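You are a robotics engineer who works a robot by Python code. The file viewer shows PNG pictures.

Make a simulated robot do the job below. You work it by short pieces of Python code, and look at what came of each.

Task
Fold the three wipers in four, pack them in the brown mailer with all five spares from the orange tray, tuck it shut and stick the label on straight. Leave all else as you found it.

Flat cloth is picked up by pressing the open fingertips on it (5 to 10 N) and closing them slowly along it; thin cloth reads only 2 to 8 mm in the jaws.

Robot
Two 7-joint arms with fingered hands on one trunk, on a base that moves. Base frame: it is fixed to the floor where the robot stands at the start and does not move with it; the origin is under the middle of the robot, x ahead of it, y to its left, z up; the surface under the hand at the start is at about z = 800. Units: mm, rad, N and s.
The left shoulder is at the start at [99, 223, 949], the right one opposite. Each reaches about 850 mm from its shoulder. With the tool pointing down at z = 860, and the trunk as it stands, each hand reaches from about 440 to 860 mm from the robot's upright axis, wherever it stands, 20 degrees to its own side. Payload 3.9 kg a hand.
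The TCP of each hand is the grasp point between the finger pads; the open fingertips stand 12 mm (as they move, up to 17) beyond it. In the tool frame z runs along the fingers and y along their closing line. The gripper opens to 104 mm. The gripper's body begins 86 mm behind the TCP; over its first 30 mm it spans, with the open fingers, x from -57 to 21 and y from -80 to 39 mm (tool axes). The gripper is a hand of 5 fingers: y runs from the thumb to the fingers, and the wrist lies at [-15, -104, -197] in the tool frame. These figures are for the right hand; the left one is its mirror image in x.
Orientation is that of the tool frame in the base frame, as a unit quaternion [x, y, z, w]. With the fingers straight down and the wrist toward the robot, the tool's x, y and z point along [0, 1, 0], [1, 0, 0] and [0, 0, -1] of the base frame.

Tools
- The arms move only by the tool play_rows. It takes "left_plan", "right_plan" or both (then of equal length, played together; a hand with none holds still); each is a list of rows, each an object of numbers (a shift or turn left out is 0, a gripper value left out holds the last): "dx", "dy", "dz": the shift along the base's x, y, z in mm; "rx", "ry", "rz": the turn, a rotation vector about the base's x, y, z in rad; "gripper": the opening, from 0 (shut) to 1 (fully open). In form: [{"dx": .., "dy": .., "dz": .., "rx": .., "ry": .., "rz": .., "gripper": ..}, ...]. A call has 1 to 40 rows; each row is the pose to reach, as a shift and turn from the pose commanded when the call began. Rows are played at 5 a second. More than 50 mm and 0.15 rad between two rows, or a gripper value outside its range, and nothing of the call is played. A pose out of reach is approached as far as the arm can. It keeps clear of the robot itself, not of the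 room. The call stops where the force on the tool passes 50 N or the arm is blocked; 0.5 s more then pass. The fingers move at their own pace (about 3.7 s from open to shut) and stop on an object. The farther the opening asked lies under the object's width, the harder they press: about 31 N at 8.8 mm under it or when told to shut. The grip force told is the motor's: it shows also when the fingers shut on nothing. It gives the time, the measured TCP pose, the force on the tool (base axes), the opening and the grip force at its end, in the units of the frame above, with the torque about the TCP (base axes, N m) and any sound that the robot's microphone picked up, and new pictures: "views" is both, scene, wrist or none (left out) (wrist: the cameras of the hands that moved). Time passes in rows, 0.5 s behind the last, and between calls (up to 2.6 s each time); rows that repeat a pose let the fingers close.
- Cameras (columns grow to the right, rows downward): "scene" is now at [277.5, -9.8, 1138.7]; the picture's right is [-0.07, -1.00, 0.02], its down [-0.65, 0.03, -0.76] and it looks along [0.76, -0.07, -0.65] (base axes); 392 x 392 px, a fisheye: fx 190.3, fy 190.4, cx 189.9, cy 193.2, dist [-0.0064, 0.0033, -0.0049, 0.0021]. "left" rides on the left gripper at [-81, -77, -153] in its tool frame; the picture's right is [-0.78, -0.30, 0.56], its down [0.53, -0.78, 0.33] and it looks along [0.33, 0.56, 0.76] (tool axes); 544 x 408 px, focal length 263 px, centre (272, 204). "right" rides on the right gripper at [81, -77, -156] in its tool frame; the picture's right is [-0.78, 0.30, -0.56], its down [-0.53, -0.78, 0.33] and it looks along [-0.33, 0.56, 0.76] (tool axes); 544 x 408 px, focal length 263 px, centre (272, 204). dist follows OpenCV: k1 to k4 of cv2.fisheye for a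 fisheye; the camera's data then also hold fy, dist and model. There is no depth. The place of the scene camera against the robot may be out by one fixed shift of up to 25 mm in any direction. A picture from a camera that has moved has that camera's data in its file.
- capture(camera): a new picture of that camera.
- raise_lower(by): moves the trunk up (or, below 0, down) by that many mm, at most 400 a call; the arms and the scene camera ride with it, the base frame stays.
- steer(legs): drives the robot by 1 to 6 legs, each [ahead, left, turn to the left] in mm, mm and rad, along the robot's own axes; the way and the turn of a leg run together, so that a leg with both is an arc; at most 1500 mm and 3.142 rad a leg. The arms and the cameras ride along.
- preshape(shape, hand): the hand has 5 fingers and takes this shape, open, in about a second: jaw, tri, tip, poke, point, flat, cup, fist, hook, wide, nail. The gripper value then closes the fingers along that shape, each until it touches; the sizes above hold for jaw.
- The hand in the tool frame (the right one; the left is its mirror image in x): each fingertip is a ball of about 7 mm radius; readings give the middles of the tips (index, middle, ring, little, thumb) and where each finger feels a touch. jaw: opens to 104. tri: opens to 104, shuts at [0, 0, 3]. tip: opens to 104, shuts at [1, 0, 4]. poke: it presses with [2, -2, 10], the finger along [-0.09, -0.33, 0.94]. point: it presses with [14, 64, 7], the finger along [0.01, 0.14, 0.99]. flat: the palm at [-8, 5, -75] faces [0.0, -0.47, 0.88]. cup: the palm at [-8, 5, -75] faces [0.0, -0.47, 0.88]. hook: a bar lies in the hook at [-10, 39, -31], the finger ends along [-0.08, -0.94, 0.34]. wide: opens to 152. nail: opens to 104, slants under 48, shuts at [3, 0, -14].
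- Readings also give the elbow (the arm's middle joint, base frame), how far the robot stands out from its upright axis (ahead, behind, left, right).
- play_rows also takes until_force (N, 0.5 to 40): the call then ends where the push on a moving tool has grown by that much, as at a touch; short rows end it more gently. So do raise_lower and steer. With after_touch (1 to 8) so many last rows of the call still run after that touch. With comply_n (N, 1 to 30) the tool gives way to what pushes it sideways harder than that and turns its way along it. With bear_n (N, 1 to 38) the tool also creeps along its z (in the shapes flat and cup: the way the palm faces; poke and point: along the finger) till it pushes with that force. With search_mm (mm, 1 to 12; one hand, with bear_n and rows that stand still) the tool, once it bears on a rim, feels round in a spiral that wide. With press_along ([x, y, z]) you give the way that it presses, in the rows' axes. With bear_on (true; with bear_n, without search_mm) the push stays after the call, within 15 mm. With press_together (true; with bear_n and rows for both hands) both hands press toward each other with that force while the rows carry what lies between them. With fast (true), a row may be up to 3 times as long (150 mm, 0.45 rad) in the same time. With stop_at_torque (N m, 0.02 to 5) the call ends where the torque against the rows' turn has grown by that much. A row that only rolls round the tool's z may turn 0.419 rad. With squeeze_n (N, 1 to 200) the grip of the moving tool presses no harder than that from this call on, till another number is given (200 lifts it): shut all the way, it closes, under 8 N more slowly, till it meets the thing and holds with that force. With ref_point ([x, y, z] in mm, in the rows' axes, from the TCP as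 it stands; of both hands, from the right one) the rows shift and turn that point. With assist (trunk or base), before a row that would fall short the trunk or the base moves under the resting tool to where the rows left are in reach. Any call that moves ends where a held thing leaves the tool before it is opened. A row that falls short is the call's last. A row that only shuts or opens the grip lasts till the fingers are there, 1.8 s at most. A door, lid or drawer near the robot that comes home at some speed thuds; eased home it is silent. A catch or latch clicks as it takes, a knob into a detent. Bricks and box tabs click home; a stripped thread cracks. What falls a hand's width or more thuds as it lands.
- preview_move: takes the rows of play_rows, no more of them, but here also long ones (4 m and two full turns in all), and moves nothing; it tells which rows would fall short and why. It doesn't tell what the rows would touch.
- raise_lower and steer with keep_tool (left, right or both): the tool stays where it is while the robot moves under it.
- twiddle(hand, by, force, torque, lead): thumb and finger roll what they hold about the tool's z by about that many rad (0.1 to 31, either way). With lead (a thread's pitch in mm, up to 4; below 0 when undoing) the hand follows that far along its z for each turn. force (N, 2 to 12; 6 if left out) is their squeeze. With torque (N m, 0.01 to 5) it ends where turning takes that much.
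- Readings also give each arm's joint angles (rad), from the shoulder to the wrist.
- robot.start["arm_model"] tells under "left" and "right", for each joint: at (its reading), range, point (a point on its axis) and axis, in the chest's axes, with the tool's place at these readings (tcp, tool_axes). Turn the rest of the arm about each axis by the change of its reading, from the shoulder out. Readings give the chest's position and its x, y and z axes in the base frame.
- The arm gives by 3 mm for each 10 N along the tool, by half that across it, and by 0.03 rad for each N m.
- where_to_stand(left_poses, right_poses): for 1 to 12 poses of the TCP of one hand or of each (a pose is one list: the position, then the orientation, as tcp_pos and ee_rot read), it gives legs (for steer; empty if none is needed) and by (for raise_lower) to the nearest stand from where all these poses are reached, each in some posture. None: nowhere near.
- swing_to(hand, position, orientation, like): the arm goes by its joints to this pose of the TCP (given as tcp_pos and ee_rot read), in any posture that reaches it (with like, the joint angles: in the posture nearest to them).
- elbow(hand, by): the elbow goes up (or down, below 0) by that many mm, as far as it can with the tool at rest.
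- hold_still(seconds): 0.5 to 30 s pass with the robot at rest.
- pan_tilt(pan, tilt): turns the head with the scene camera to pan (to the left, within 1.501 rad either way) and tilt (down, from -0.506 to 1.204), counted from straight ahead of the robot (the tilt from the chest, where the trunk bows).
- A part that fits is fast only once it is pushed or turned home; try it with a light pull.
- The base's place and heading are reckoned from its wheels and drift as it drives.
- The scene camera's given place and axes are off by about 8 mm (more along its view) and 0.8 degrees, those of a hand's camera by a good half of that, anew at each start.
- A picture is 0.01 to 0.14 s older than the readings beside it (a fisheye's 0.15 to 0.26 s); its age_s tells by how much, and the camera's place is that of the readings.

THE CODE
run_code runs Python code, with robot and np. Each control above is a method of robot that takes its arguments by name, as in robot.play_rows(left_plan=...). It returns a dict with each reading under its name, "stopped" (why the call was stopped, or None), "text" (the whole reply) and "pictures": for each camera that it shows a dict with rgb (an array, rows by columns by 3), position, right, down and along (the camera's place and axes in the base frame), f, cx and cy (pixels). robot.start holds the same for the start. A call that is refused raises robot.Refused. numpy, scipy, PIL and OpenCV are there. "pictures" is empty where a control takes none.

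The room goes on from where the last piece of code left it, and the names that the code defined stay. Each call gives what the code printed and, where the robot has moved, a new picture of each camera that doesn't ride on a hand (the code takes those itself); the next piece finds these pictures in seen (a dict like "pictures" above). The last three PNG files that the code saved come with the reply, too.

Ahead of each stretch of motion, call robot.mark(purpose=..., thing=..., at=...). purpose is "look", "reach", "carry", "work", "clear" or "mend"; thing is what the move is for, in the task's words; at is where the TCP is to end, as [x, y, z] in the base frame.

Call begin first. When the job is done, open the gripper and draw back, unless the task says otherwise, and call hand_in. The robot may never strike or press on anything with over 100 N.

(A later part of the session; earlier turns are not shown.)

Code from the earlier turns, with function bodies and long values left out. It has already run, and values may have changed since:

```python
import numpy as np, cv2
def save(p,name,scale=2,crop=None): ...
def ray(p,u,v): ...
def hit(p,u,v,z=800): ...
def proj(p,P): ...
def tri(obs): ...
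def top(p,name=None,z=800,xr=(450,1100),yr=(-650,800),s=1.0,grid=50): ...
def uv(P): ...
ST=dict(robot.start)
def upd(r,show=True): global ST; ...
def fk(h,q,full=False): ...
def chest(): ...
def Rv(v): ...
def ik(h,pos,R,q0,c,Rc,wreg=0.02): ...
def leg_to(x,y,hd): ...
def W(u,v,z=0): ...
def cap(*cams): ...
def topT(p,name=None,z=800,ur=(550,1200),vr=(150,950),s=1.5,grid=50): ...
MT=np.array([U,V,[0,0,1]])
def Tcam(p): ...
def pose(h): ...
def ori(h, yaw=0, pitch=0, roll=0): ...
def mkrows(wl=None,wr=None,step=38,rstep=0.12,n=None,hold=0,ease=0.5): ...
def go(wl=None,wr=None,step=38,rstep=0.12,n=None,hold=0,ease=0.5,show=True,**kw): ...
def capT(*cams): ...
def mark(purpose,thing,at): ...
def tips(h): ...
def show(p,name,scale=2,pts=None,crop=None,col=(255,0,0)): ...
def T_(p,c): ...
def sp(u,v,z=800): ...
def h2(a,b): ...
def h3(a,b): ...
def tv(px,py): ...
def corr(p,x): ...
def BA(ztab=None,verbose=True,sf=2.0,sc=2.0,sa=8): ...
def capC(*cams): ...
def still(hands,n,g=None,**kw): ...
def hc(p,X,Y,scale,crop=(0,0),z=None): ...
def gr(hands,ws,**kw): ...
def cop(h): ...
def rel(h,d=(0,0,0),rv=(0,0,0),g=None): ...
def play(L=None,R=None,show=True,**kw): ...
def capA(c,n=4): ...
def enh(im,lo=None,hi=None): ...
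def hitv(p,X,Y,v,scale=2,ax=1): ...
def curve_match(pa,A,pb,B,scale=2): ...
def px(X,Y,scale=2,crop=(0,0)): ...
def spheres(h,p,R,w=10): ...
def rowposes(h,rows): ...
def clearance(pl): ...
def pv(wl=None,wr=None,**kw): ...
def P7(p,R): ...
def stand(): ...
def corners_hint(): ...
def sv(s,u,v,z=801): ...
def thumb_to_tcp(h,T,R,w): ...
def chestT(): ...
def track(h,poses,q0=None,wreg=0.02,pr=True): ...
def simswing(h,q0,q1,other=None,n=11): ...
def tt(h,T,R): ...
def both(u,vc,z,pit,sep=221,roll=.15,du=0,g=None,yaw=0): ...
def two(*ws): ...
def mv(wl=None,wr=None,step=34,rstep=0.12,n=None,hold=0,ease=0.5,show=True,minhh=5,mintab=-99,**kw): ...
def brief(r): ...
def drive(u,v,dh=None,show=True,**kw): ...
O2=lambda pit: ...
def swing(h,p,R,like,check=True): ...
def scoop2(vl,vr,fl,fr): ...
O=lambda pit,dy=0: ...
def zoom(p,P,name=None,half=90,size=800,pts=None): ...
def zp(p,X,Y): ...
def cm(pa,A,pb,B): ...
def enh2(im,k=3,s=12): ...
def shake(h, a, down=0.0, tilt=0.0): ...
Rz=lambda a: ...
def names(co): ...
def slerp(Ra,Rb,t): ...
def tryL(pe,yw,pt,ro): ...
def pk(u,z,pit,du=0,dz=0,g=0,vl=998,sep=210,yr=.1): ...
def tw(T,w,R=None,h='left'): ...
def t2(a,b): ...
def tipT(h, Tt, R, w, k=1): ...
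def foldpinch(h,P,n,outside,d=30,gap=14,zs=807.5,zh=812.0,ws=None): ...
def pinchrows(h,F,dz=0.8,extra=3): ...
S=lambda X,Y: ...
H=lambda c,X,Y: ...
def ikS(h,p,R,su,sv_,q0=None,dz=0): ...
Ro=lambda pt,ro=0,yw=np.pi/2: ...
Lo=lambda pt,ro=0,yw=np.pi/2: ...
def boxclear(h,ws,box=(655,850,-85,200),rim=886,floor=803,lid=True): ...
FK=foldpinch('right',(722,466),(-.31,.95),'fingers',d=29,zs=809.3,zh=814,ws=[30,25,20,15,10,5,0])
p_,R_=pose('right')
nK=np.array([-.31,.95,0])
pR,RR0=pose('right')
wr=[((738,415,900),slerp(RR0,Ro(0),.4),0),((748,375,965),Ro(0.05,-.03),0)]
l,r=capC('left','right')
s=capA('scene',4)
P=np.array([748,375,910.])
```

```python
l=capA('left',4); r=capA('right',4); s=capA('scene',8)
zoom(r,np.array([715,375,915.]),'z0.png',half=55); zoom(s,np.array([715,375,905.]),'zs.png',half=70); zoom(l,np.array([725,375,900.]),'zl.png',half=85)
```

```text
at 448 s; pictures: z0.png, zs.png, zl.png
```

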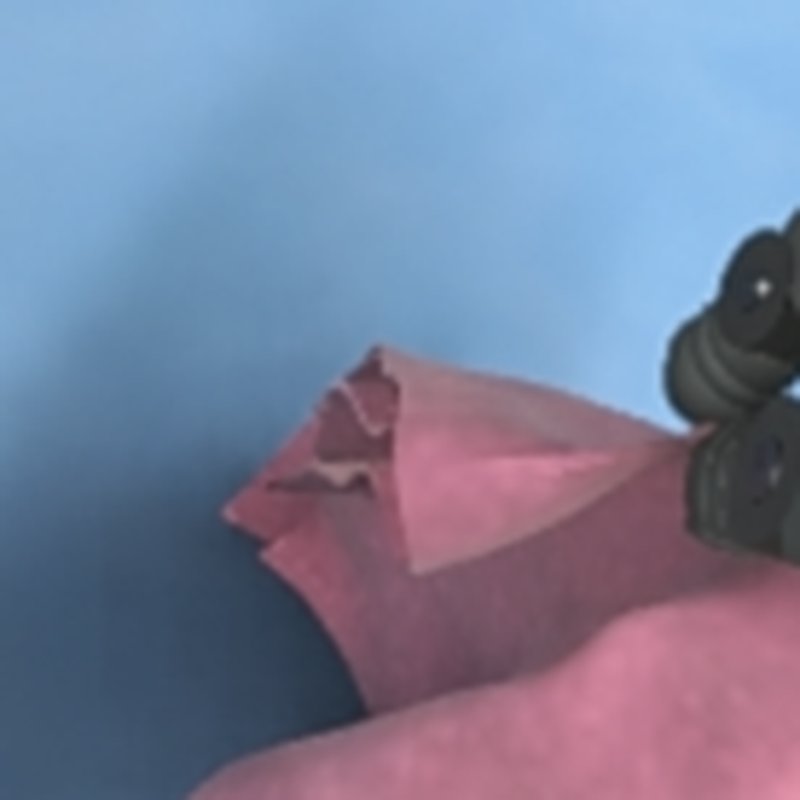

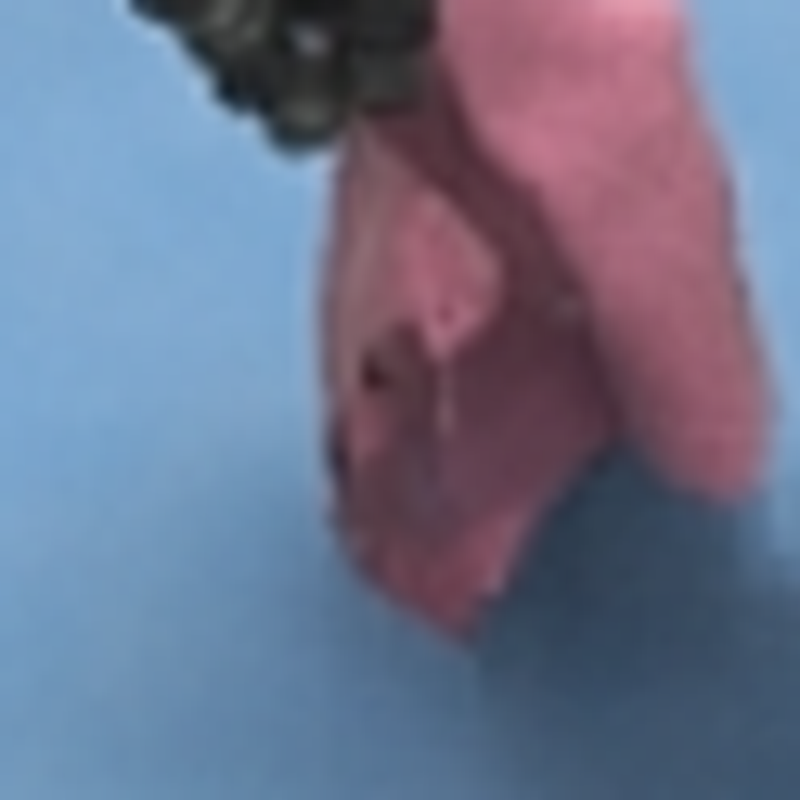

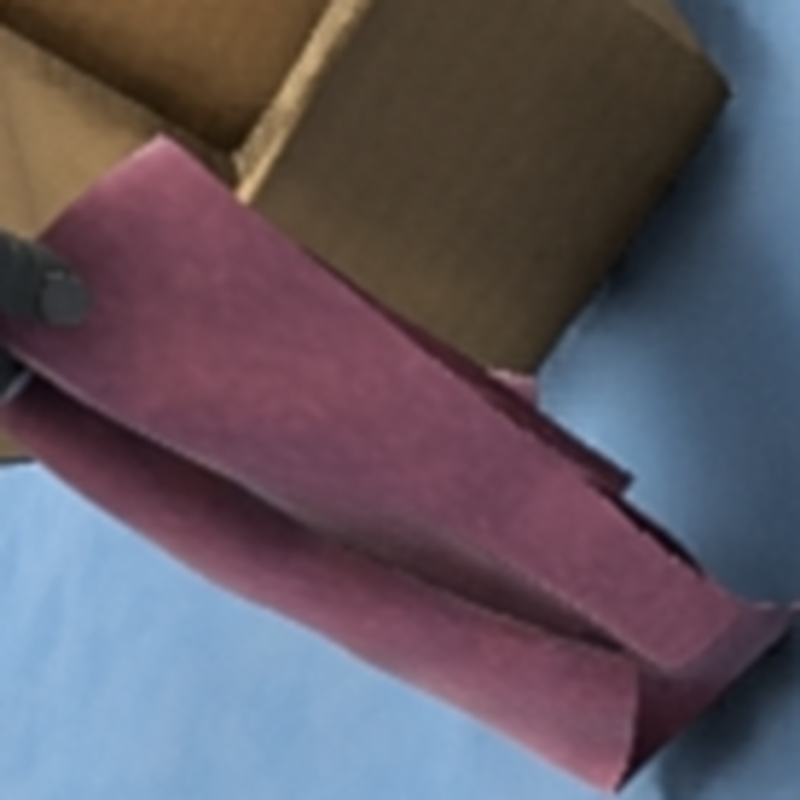

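```python
print('nose',tri([zp(r,380,347),zp(l,163,135)]),tri([zp(r,380,347),zp(s,405,320)]))
print('outer ridge end',tri([zp(r,413,573),zp(s,440,358)]))
print('bottom1',tri([zp(r,223,515),zp(l,800,605)]),tri([zp(r,223,515),zp(s,462,642)]))
print('bottom2',tri([zp(r,262,555),zp(l,632,478)]),tri([zp(r,262,555),zp(s,490,592)]))
print('L1 corner',tri([zp(l,745,603),zp(r,268,488)]),tri([zp(l,745,603),zp(s,350,560)]))
print('L1 hem'); cm(l,[(163,135),(290,240),(420,345),(550,460),(660,555),(745,603)],s,[(405,320),(365,345),(350,400),(333,440),(333,520),(350,560)])
print('flap',tri([zp(l,615,792),zp(s,335,500)]))
print('far wing', tri([zp(l,535,378),zp(s,745,500)]))
```

```text
nose (array([701.2 , 364.46, 951.24]), [1.0340368186910933, 1.034011024345446]) (array([698.64, 360.75, 956.34]), [0.9396003017771627, 0.9397460551474592])
outer ridge end (array([735.54, 369.26, 889.98]), [5.728164839530729, 5.728540836520334])
bottom1 (array([723.5 , 383.98, 802.54]), [0.19665469688231357, 0.19968867044747582]) (array([723.87, 386.75, 801.82]), [2.4187851335200343, 2.419196389712529])
bottom2 (array([721.51, 366.98, 848.14]), [1.9933474549773897, 1.9936288890224076]) (array([733.12, 381.16, 807.4 ]), [1.8440251323790962, 1.8444819945820785])
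L1 corner (array([726.68, 388.1 , 818.03]), [1.0409566915294481, 1.0404531347259616]) (array([722.8 , 405.78, 831.7 ]), [3.1676556321599785, 3.1677255313436876])
L1 hem
(163, 135) [([405.0, 320.0], [703.0, 362.0, 951.0])]
(290, 240) [([356.0, 377.0], [705.0, 375.0, 931.0])]
(420, 345) [([334.0, 438.0], [707.0, 386.0, 908.0]), ([333.0, 440.0], [707.0, 386.0, 908.0])]
(550, 460) [([333.0, 490.0], [714.0, 395.0, 880.0])]
(660, 555) [([341.0, 538.0], [720.0, 402.0, 852.0])]
(745, 603) []
flap (array([760.74, 418.89, 828.3 ]), [15.834460154699963, 15.834821570011087])
far wing (array([725.72, 321.76, 857.04]), [0.9656783951350993, 0.9658011840512162])
at 448 s; pictures: none, as the robot has not moved
```

```python
print('elbow T',MT.T@np.array(ST['left_elbow']) if False else '', ST['stands out'])
mark('mend','pink wiper',(683,931,1075))
r_=robot.raise_lower(by=110); upd(r_)
print(ST['stands out'])
r_=drive(250,815)
r_=robot.pan_tilt(pan=0.0,tilt=0.9); upd(r_,False)
s,l,r=capC('scene','left','right')
show(s,'s.png',2); show(r,'r.png',2); show(l,'l.png',2)
```

```text
elbow T  [490.0, 420.0, 610.0, 350.0]
t=449.9 stopped=None
 L uvz[650.62 668.5  979.3 ] z^[0.04, 0.2, -0.98] y^[-0.17, -0.96, -0.21] F[-0.26  0.36  0.1 ] w=31.6 g=0.0 q=[0.9, 1.4, -0.7, 1.8, 2.0, -1.6, -1.4]
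 R uvz[ 748.37  375.33 1074.4 ] z^[0.03, 0.05, -1.0] y^[0.0, 1.0, 0.05] F[ 0.39 -0.55  0.3 ] w=0.0 g=15.0 q=[1.4, 0.1, -1.0, 1.5, 1.5, -1.4, -0.3]
[490.0, 370.0, 610.0, 320.0]
t=453.8 stopped=None
 L uvz[ 583.73 1221.16  981.1 ] z^[0.03, 0.2, -0.98] y^[-0.17, -0.96, -0.21] F[-0.24  0.26  0.3 ] w=31.6 g=0.1 q=[0.9, 1.4, -0.7, 1.8, 2.0, -1.6, -1.4]
 R uvz[ 682.96  928.83 1074.8 ] z^[0.03, 0.05, -1.0] y^[-0.0, 1.0, 0.05] F[-0.   -0.61 -0.3 ] w=0.0 g=14.8 q=[1.4, 0.1, -1.0, 1.5, 1.5, -1.4, -0.3]
stand (array([249.22, 812.13,   0.  ]), 0.010000000000000009)
at 455 s; pictures: scene, s.png, r.png, l.png
```

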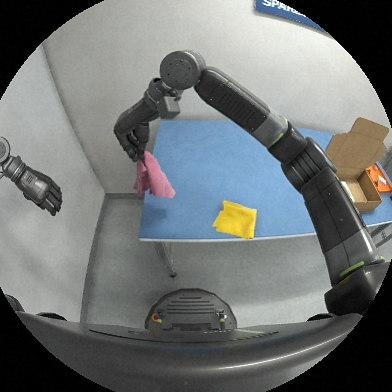

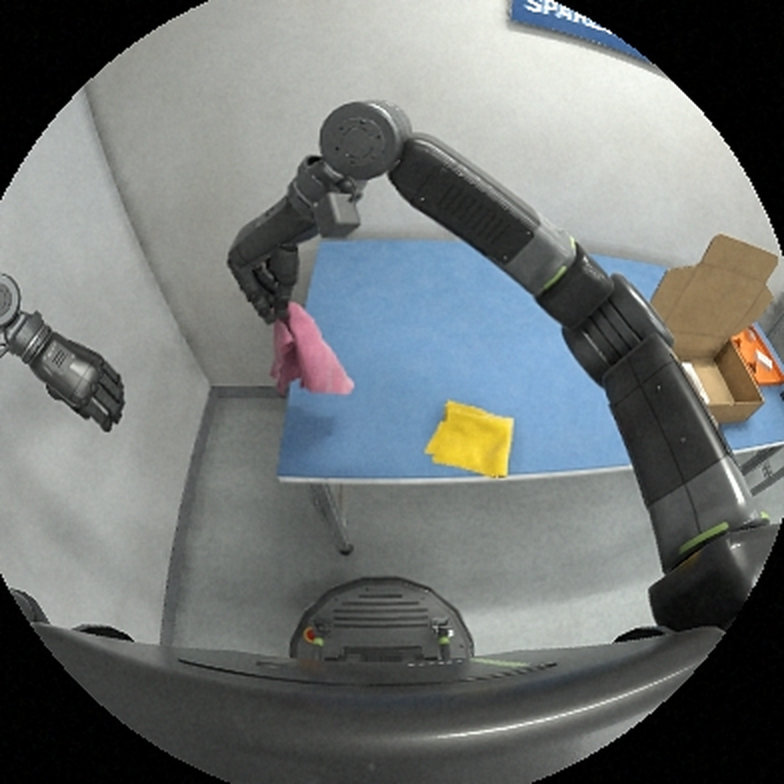

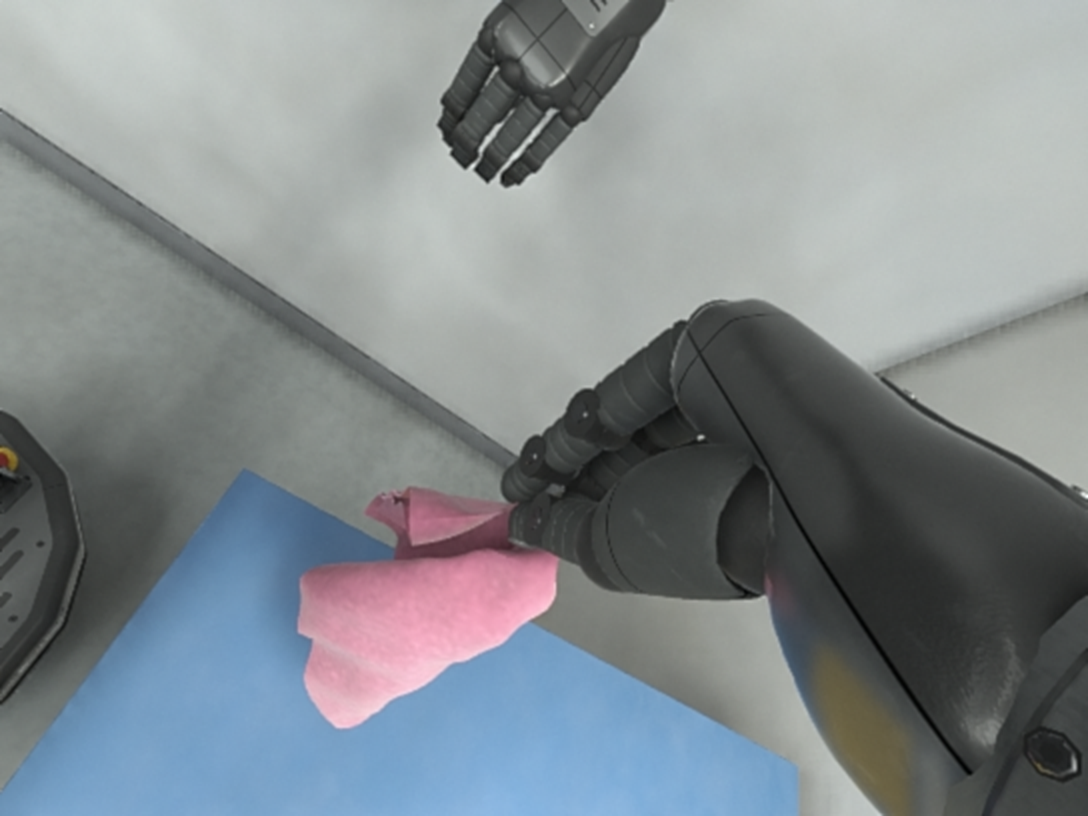

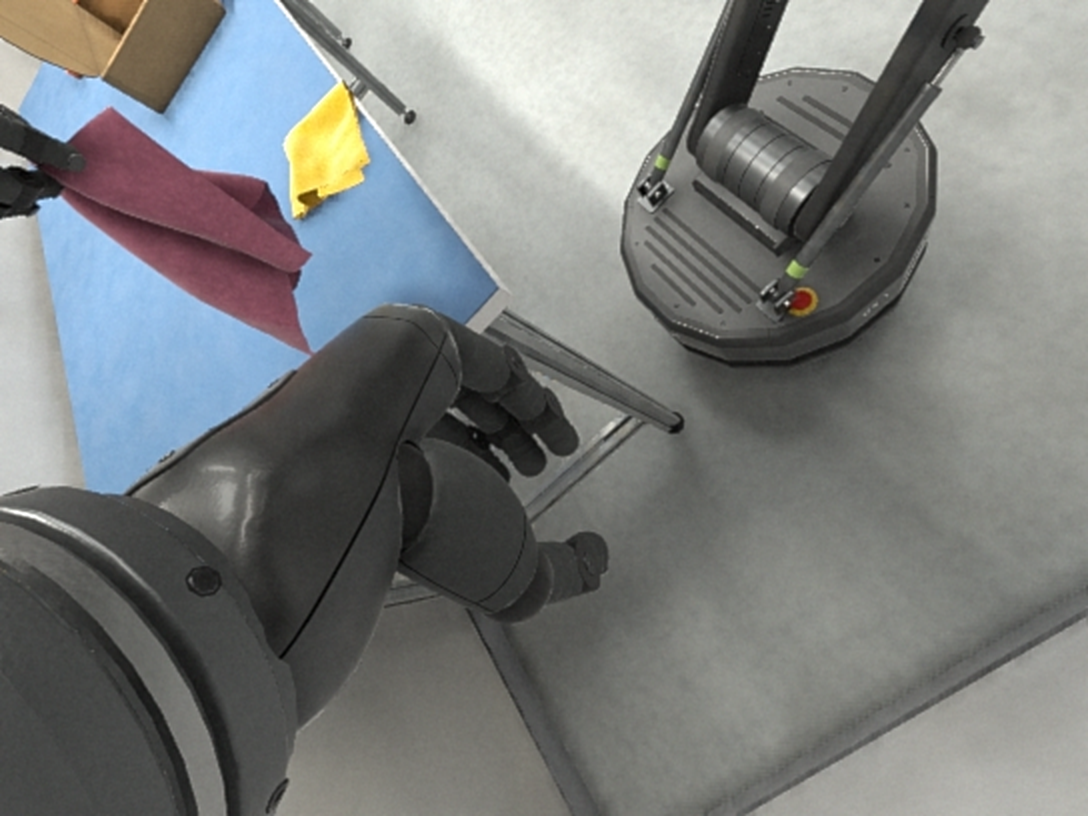

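```python
l=capA('left',3); r=capA('right',3); s=capA('scene',6)
P=np.array([680,930,960.])
zoom(r,P+[-10,0,20],'z0.png',half=100); zoom(s,P+[0,0,30],'zs.png',half=120); zoom(l,P,'zl.png',half=130)
```

```text
at 457 s; pictures: z0.png, zs.png, zl.png
```

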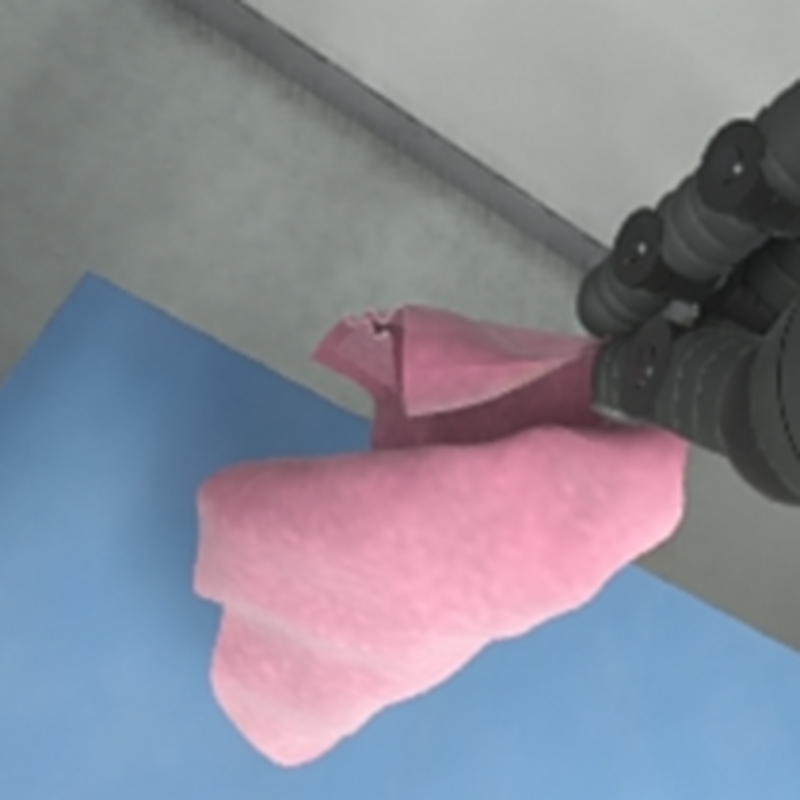

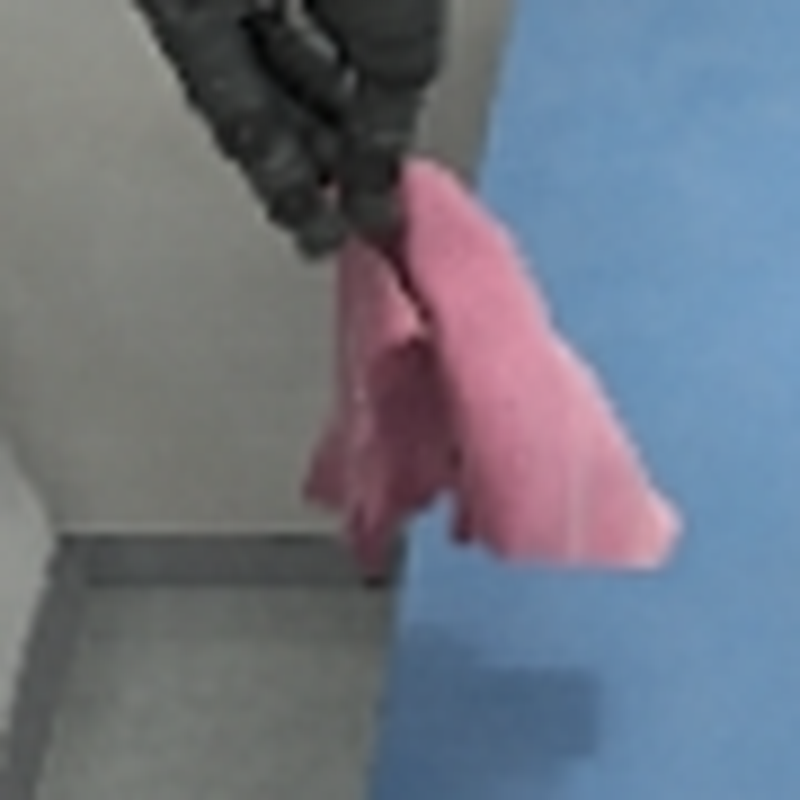

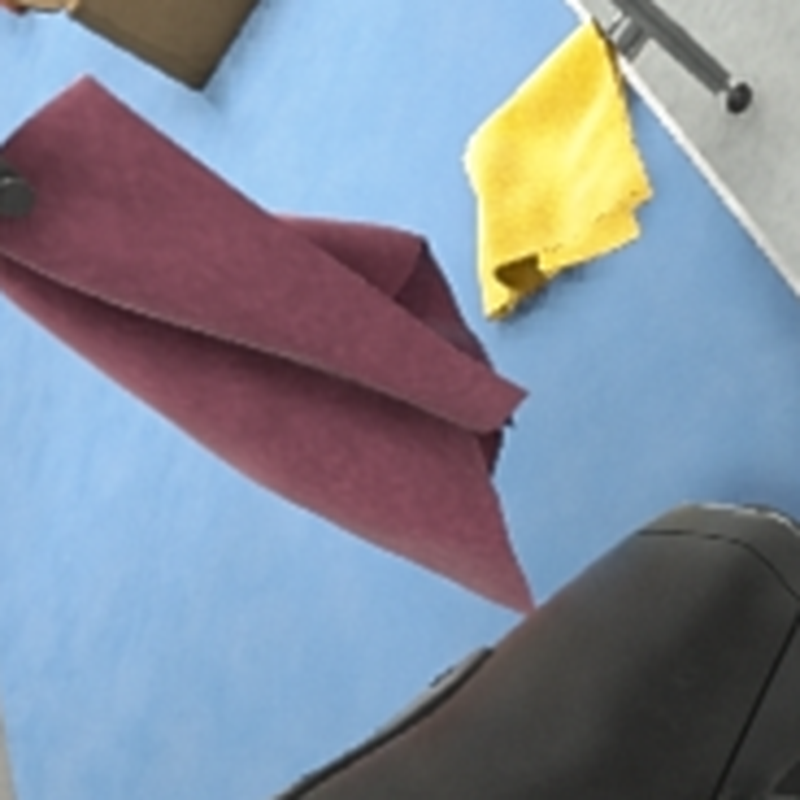

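```python
pR,_=pose('right')
for nm,obs in dict(a1=[zp(l,528,395),zp(r,312,357)],a2=[zp(l,528,395),zp(s,367,583)],a3=[zp(l,528,395),zp(r,347,318)],b1=[zp(l,535,612),zp(s,305,497)],b2=[zp(l,535,612),zp(r,312,357)],b3=[zp(l,535,612),zp(s,367,583)],c=[zp(l,425,236),zp(s,680,535)],c2=[zp(l,425,236),zp(r,290,765)],d=[zp(r,197,592),zp(s,520,562)]).items():
    o=tri(obs); print(nm,o[0],np.round(o[1],1),round(np.linalg.norm(o[0]-pR)))
```

```text
a1 [653.31 944.   935.49] [1. 1.] 143
a2 [650.43 949.02 938.87] [0.3 0.3] 141
a3 [651.99 954.97 943.3 ] [4.2 4.2] 137
b1 [706.49 986.49 911.99] [0.4 0.4] 174
b2 [687.82 969.2  897.51] [27.2 27.2] 181
b3 [704.67 969.26 889.15] [16. 16.] 191
c [657.13 849.98 945.57] [5.5 5.5] 154
c2 [672.48 850.06 947.65] [20.2 20.2] 150
d [652.29 887.91 950.15] [10.3 10.3] 135
at 457 s; pictures: none, as the robot has not moved
```

```python
pL,RL0=pose('left'); pR,RR0=pose('right')
pr_=np.array([770,745,1100.]); RRe=ori('right',.75,.2,0)
Ae=pr_+Rz(.75-np.pi/2)@(np.array([652,946,937.])-pR); print(Ae)
RLh=shake('left',-.45,.2); pl=Ae+[0,0,12]-RLh[:,2]*70
wl=[((620,1100,985),ori('left',1.0,.1,.05),30),((650,980,985),ori('left',.2,.4,.3),30),((675,880,985),shake('left',-.6,.7,.45),30),(pl,RLh,30)]
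wr=[(pR+(pr_-pR)*t,slerp(RR0,RRe,t),0) for t in (.35,.7,1,1)]
pv(wl,wr)
o=track('left',[(w[0],w[1]) for w in wl])
```

```text
[760.82 778.21 962.4 ]
30 rows: left hand would fall short: row 17, 18, 19, 20, 21 (row 17: joint 4 at its end (1 is at the shoulder); short by 13.0 mm and 0.105 rad; another posture of the arm reaches the last pose; with assist the robot looks for a place from which the rows are in reach) || hand-hand (120, 29, 16, 16)  table (np.float64(141.8), 29, 'left', 15)
0 [0.56, 1.43, -0.46, 2.07, 1.88, -1.04, -0.51] e=0,0.00 elbow [ 308. 1359. 1136.]
1 [0.3, 1.03, -0.37, 2.47, 0.63, -0.99, 0.91] e=0,0.00 elbow [ 329. 1314. 1013.]
2 [0.16, 0.17, -0.66, 2.42, -0.53, -1.4, 1.37] e=0,0.00 elbow [ 325. 1078.  857.]
3 [0.16, -0.04, -0.9, 2.07, -1.1, -1.32, 2.32] e=0,0.00 elbow [ 322. 1007.  855.]
at 457 s; pictures: scene
```

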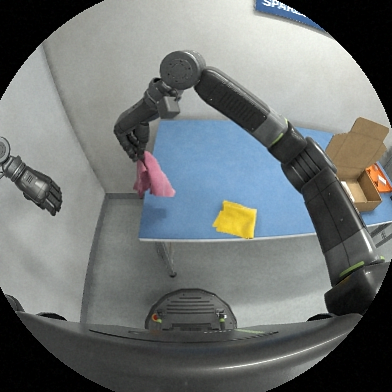

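```python
wl=[((660,1110,980),ori('left',1.0,.1,.05),30),((715,990,970),ori('left',.2,.4,.3),30),((710,885,975),shake('left',-.6,.7,.45),30),(pl,RLh,30)]
mark('mend','pink wiper corner',pl)
r_=mv(wl,wr,rstep=.13)
s,l,r=capC('scene','left','right'); s=capA('scene',4)
zoom(l,Ae+[0,0,10],'zl.png',half=110,pts=[Ae]); zoom(r,Ae+[0,0,40],'zr.png',half=110,pts=[Ae]); zoom(s,Ae+[0,0,40],'zs.png',half=120,pts=[Ae])
```

```text
30 rows hand-hand (120, 29, 16, 16)  table (np.float64(141.8), 29, 'left', 15)
t=464.0 stopped=None
 L uvz[699.44 807.61 988.3 ] z^[0.88, -0.43, -0.2] y^[0.44, 0.9, -0.0] F[ 0.07  0.82 -0.4 ] w=30.4 g=0.1 q=[0.2, 0.0, -0.9, 2.1, -1.1, -1.4, 2.3]
 R uvz[ 769.36  745.03 1100.1 ] z^[0.15, 0.14, -0.98] y^[0.71, 0.67, 0.2] F[ 0.75 -0.28  0.  ] w=0.0 g=15.2 q=[1.3, 0.6, -0.9, 1.8, 1.2, -1.3, 0.3]
at 465 s; pictures: scene, zl.png, zr.png, zs.png
```

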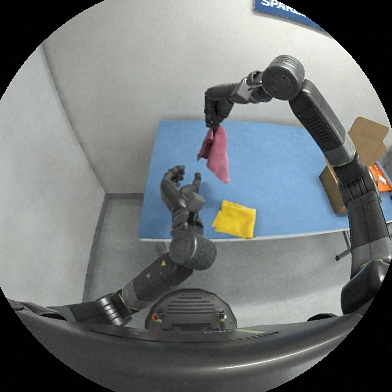

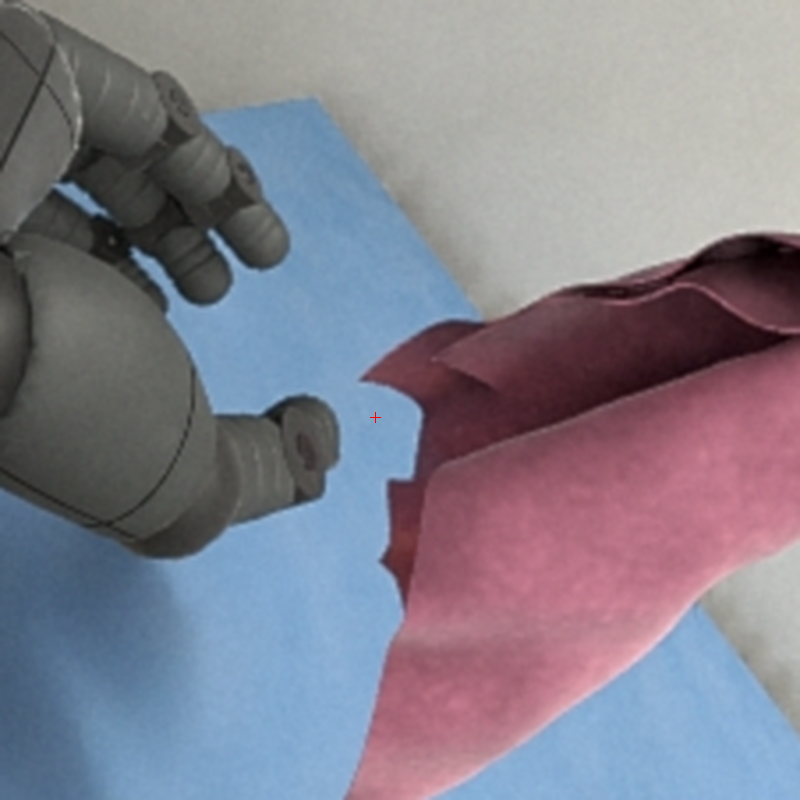

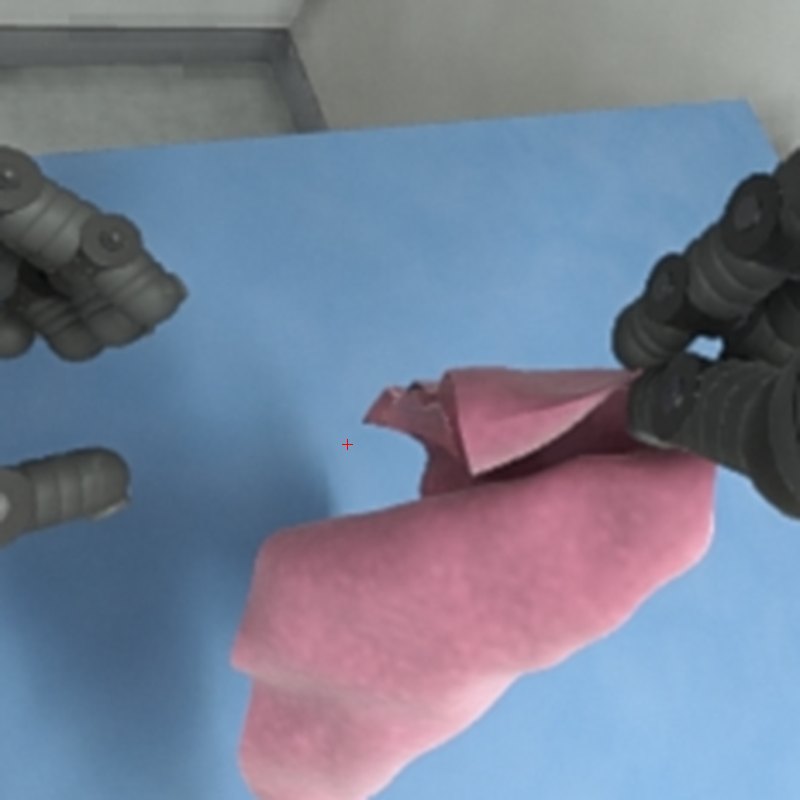

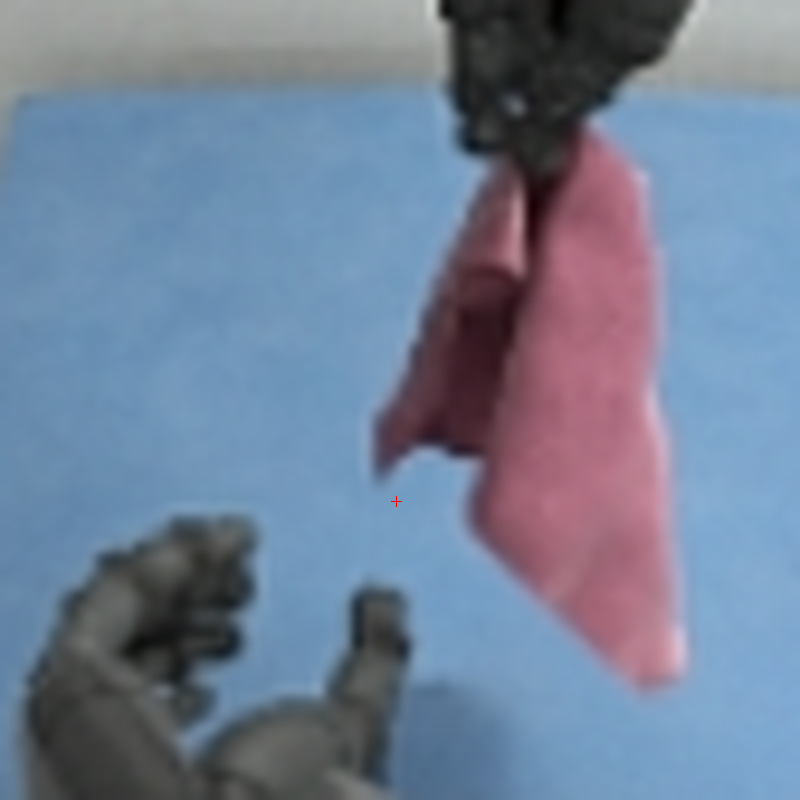

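```python
A1=tri([zp(l,360,380),zp(r,363,422),zp(s,383,480)]); print(A1)
print('L4',tri([zp(l,430,360),zp(r,410,395)]),tri([zp(l,430,360),zp(r,398,400)]))
print('S4 edge'); cm(l,[(360,380),(385,384),(408,394),(420,412),(418,450)],r,[(363,422),(390,427),(415,437),(430,455),(420,490)])
print('hem'); cm(l,[(360,380),(390,352),(420,330),(450,321),(490,322)],r,[(363,422),(375,402),(388,388),(410,385),(440,378),(452,368)])
zoom(r,A1[0],'zr.png',half=40); zoom(l,A1[0],'zl.png',half=40)
```

```text
(array([769.58, 784.85, 961.16]), [3.9500231213504335, 1.467657571520547, 3.1725433332362387])
L4 (array([776.19, 782.68, 979.59]), [0.7579745225183729, 0.7575631546534561]) (array([771.  , 782.51, 981.9 ]), [0.16343478737994255, 0.16171857914915608])
S4 edge
(360, 380) []
(385, 384) [([363.0, 422.0], [765.0, 783.0, 968.0])]
(408, 394) [([390.0, 427.0], [772.0, 778.0, 969.0]), ([391.0, 427.0], [772.0, 778.0, 969.0])]
(420, 412) [([415.0, 437.0], [780.0, 772.0, 965.0]), ([421.0, 444.0], [783.0, 771.0, 963.0])]
(418, 450) [([424.0, 477.0], [784.0, 761.0, 954.0])]
hem
(360, 380) [([373.0, 405.0], [776.0, 788.0, 957.0]), ([375.0, 402.0], [777.0, 789.0, 956.0])]
(390, 352) [([388.0, 388.0], [776.0, 790.0, 971.0]), ([410.0, 385.0], [786.0, 790.0, 965.0]), ([418.0, 383.0], [789.0, 790.0, 963.0]), ([440.0, 378.0], [801.0, 790.0, 958.0])]
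(420, 330) [([452.0, 368.0], [798.0, 789.0, 972.0])]
(450, 321) [([452.0, 368.0], [790.0, 787.0, 985.0])]
(490, 322) [([388.0, 388.0], [756.0, 782.0, 1009.0]), ([410.0, 385.0], [764.0, 782.0, 1006.0]), ([440.0, 378.0], [775.0, 781.0, 1001.0]), ([442.0, 376.0], [776.0, 782.0, 1001.0])]
at 465 s; pictures: zr.png, zl.png
```

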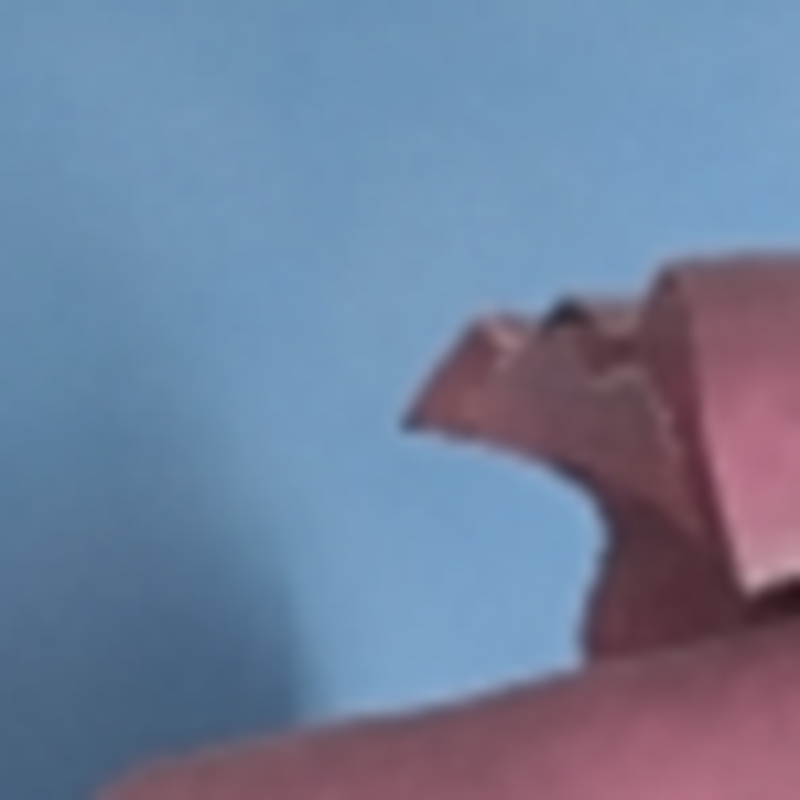

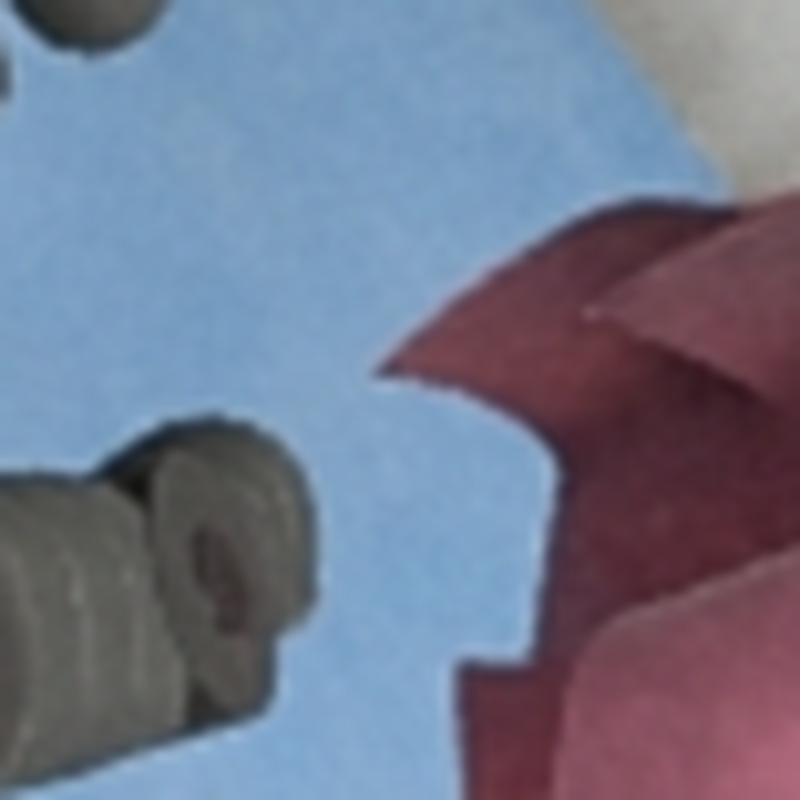

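```python
ps,pl,pr=capC('scene','left','right')
show(ps,'s.png',2);show(pl,'l.png',2);show(pr,'r.png',2)
print(pose('left'),pose('right'))
```

```text
(array([699.44, 807.61, 988.3 ]), array([[-0.18,  0.44,  0.88],
       [ 0.09,  0.9 , -0.43],
       [-0.98, -0.  , -0.2 ]])) (array([ 769.36,  745.03, 1100.1 ]), array([[-0.68,  0.71,  0.15],
       [ 0.73,  0.67,  0.14],
       [-0.  ,  0.2 , -0.98]]))
at 465 s; pictures: s.png, l.png, r.png
```

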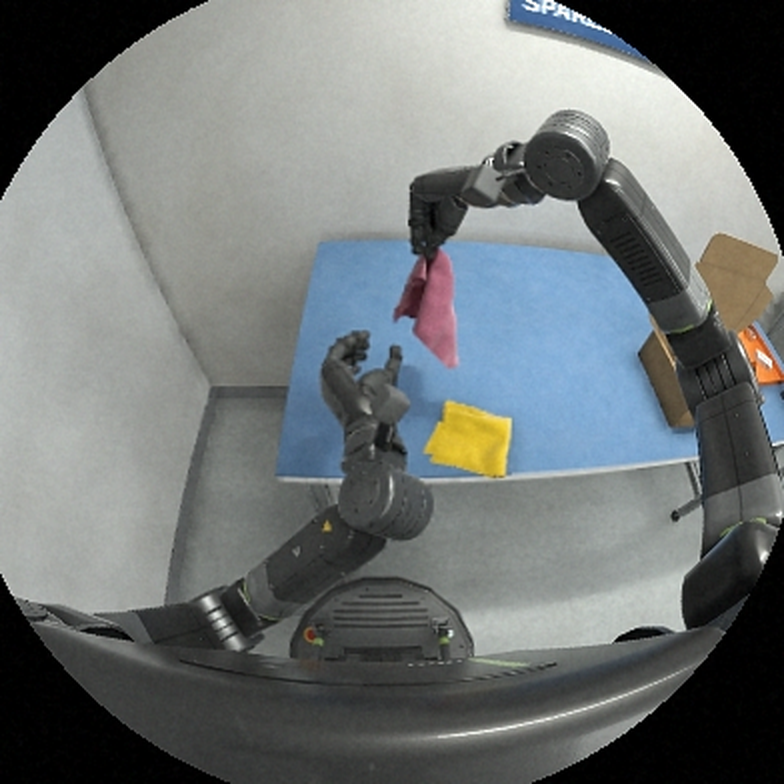

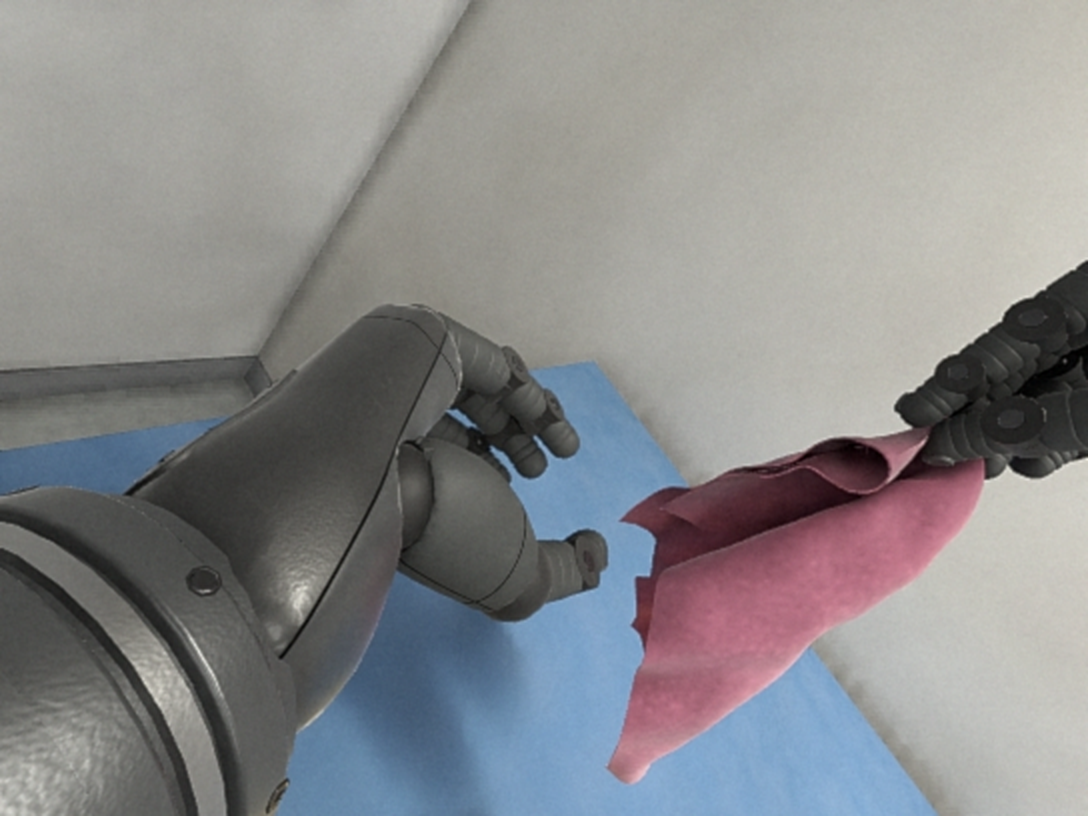

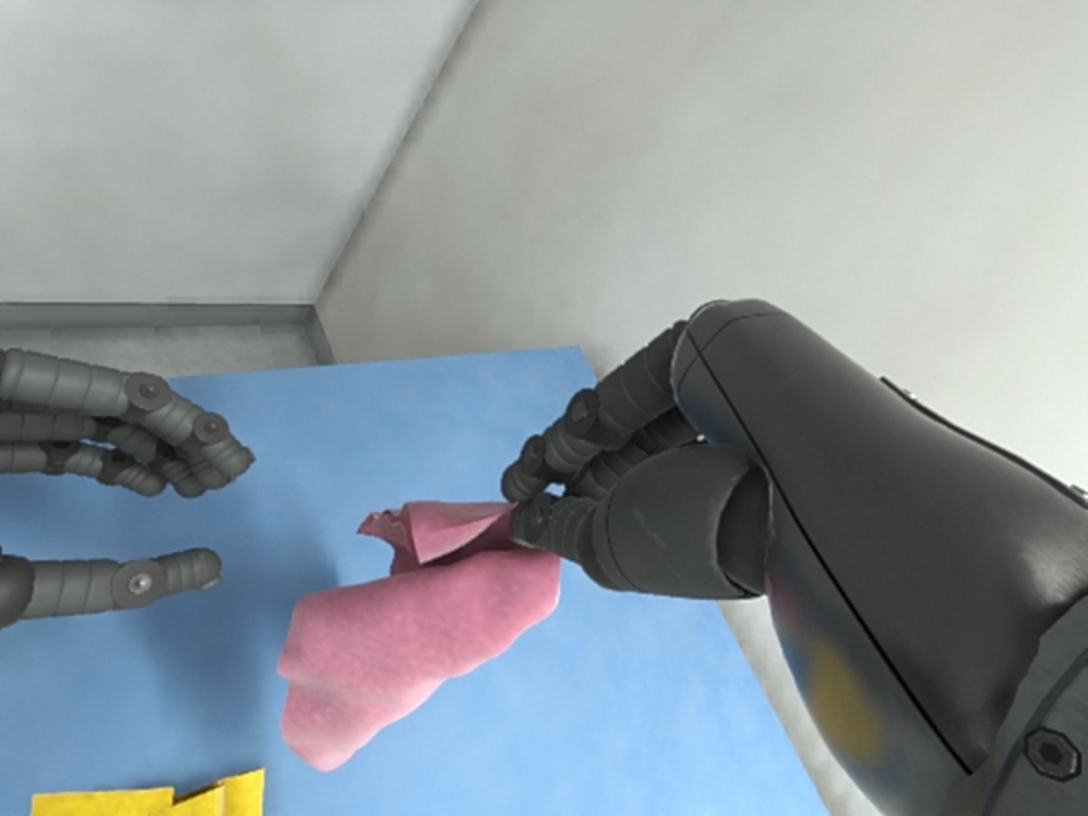

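```python
pl=capA('left',4); pr=capA('right',4)
C=[(769,785,961),(773,783,981),(776,790,971)]
zoom(pl,(772,780,975),'l.png',60,800,C); zoom(pr,(772,780,975),'r.png',60,800,C)
print(tips('left').round(1))
```

```text
[[713.3 825.7 993.7]
 [710.2 827.  977.6]
 [704.1 831.2 960.9]
 [692.4 838.6 947.8]
 [692.6 785.2 987.8]]
at 465 s; pictures: l.png, r.png
```

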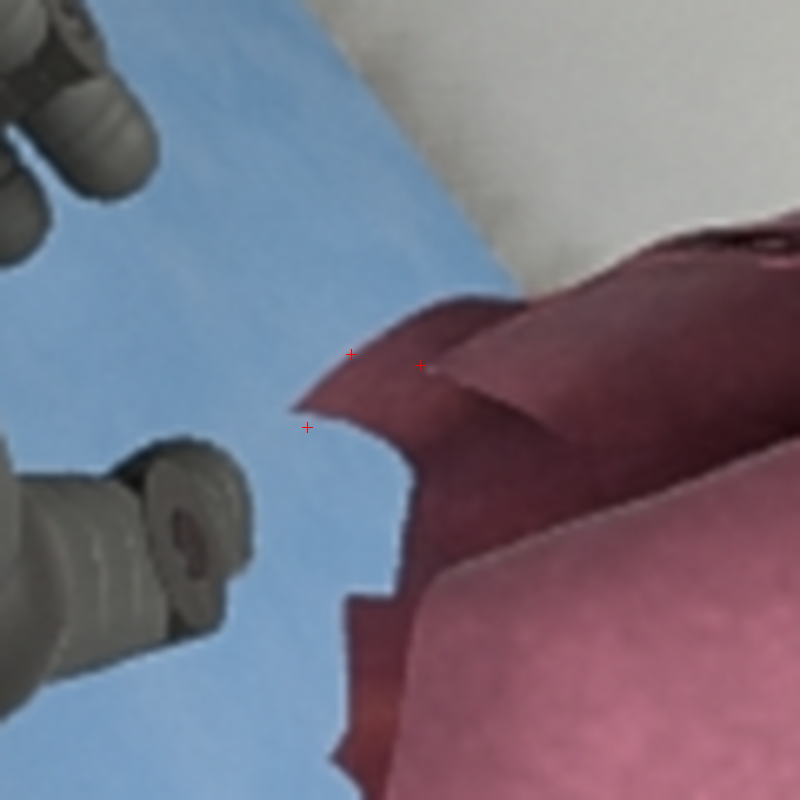

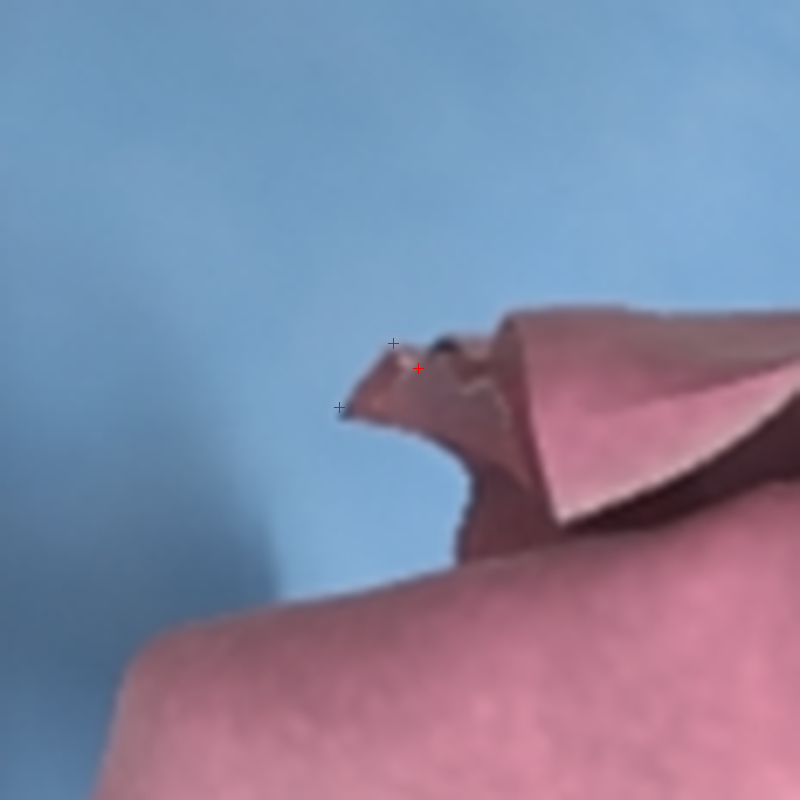

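```python
RLh=shake('left',-.45,.2)
mark('mend','pink wiper',(779,784,968))
mv([((750,795,972),RLh,30),((779,784,967),RLh,30)],None,step=22)
pl=capA('left',3); pr=capA('right',3)
zoom(pl,(778,783,970),'l.png',60,800); zoom(pr,(778,783,970),'r.png',60,800)
print(tips('left').round(1))
```

```text
5 rows hand-hand (109, 4, 18, 16)  table (np.float64(120.5), 4, 'left', 15)
t=466.5 stopped=None
 L uvz[779.12 784.16 967.2 ] z^[0.89, -0.42, -0.19] y^[0.43, 0.9, 0.0] F[-0.45  0.94  0.2 ] w=30.4 g=0.1 q=[0.4, -0.0, -0.9, 1.8, -1.0, -1.3, 2.5]
 R uvz[ 769.46  745.05 1100.2 ] z^[0.15, 0.14, -0.98] y^[0.71, 0.67, 0.2] F[ 0.67 -0.4  -0.1 ] w=0.0 g=15.4 q=[1.3, 0.6, -0.9, 1.8, 1.2, -1.3, 0.3]
[[792.7 802.4 972.7]
 [789.8 803.7 956.6]
 [783.8 807.8 939.9]
 [772.2 815.  926.7]
 [772.5 761.7 966.6]]
at 467 s; pictures: scene, l.png, r.png
```

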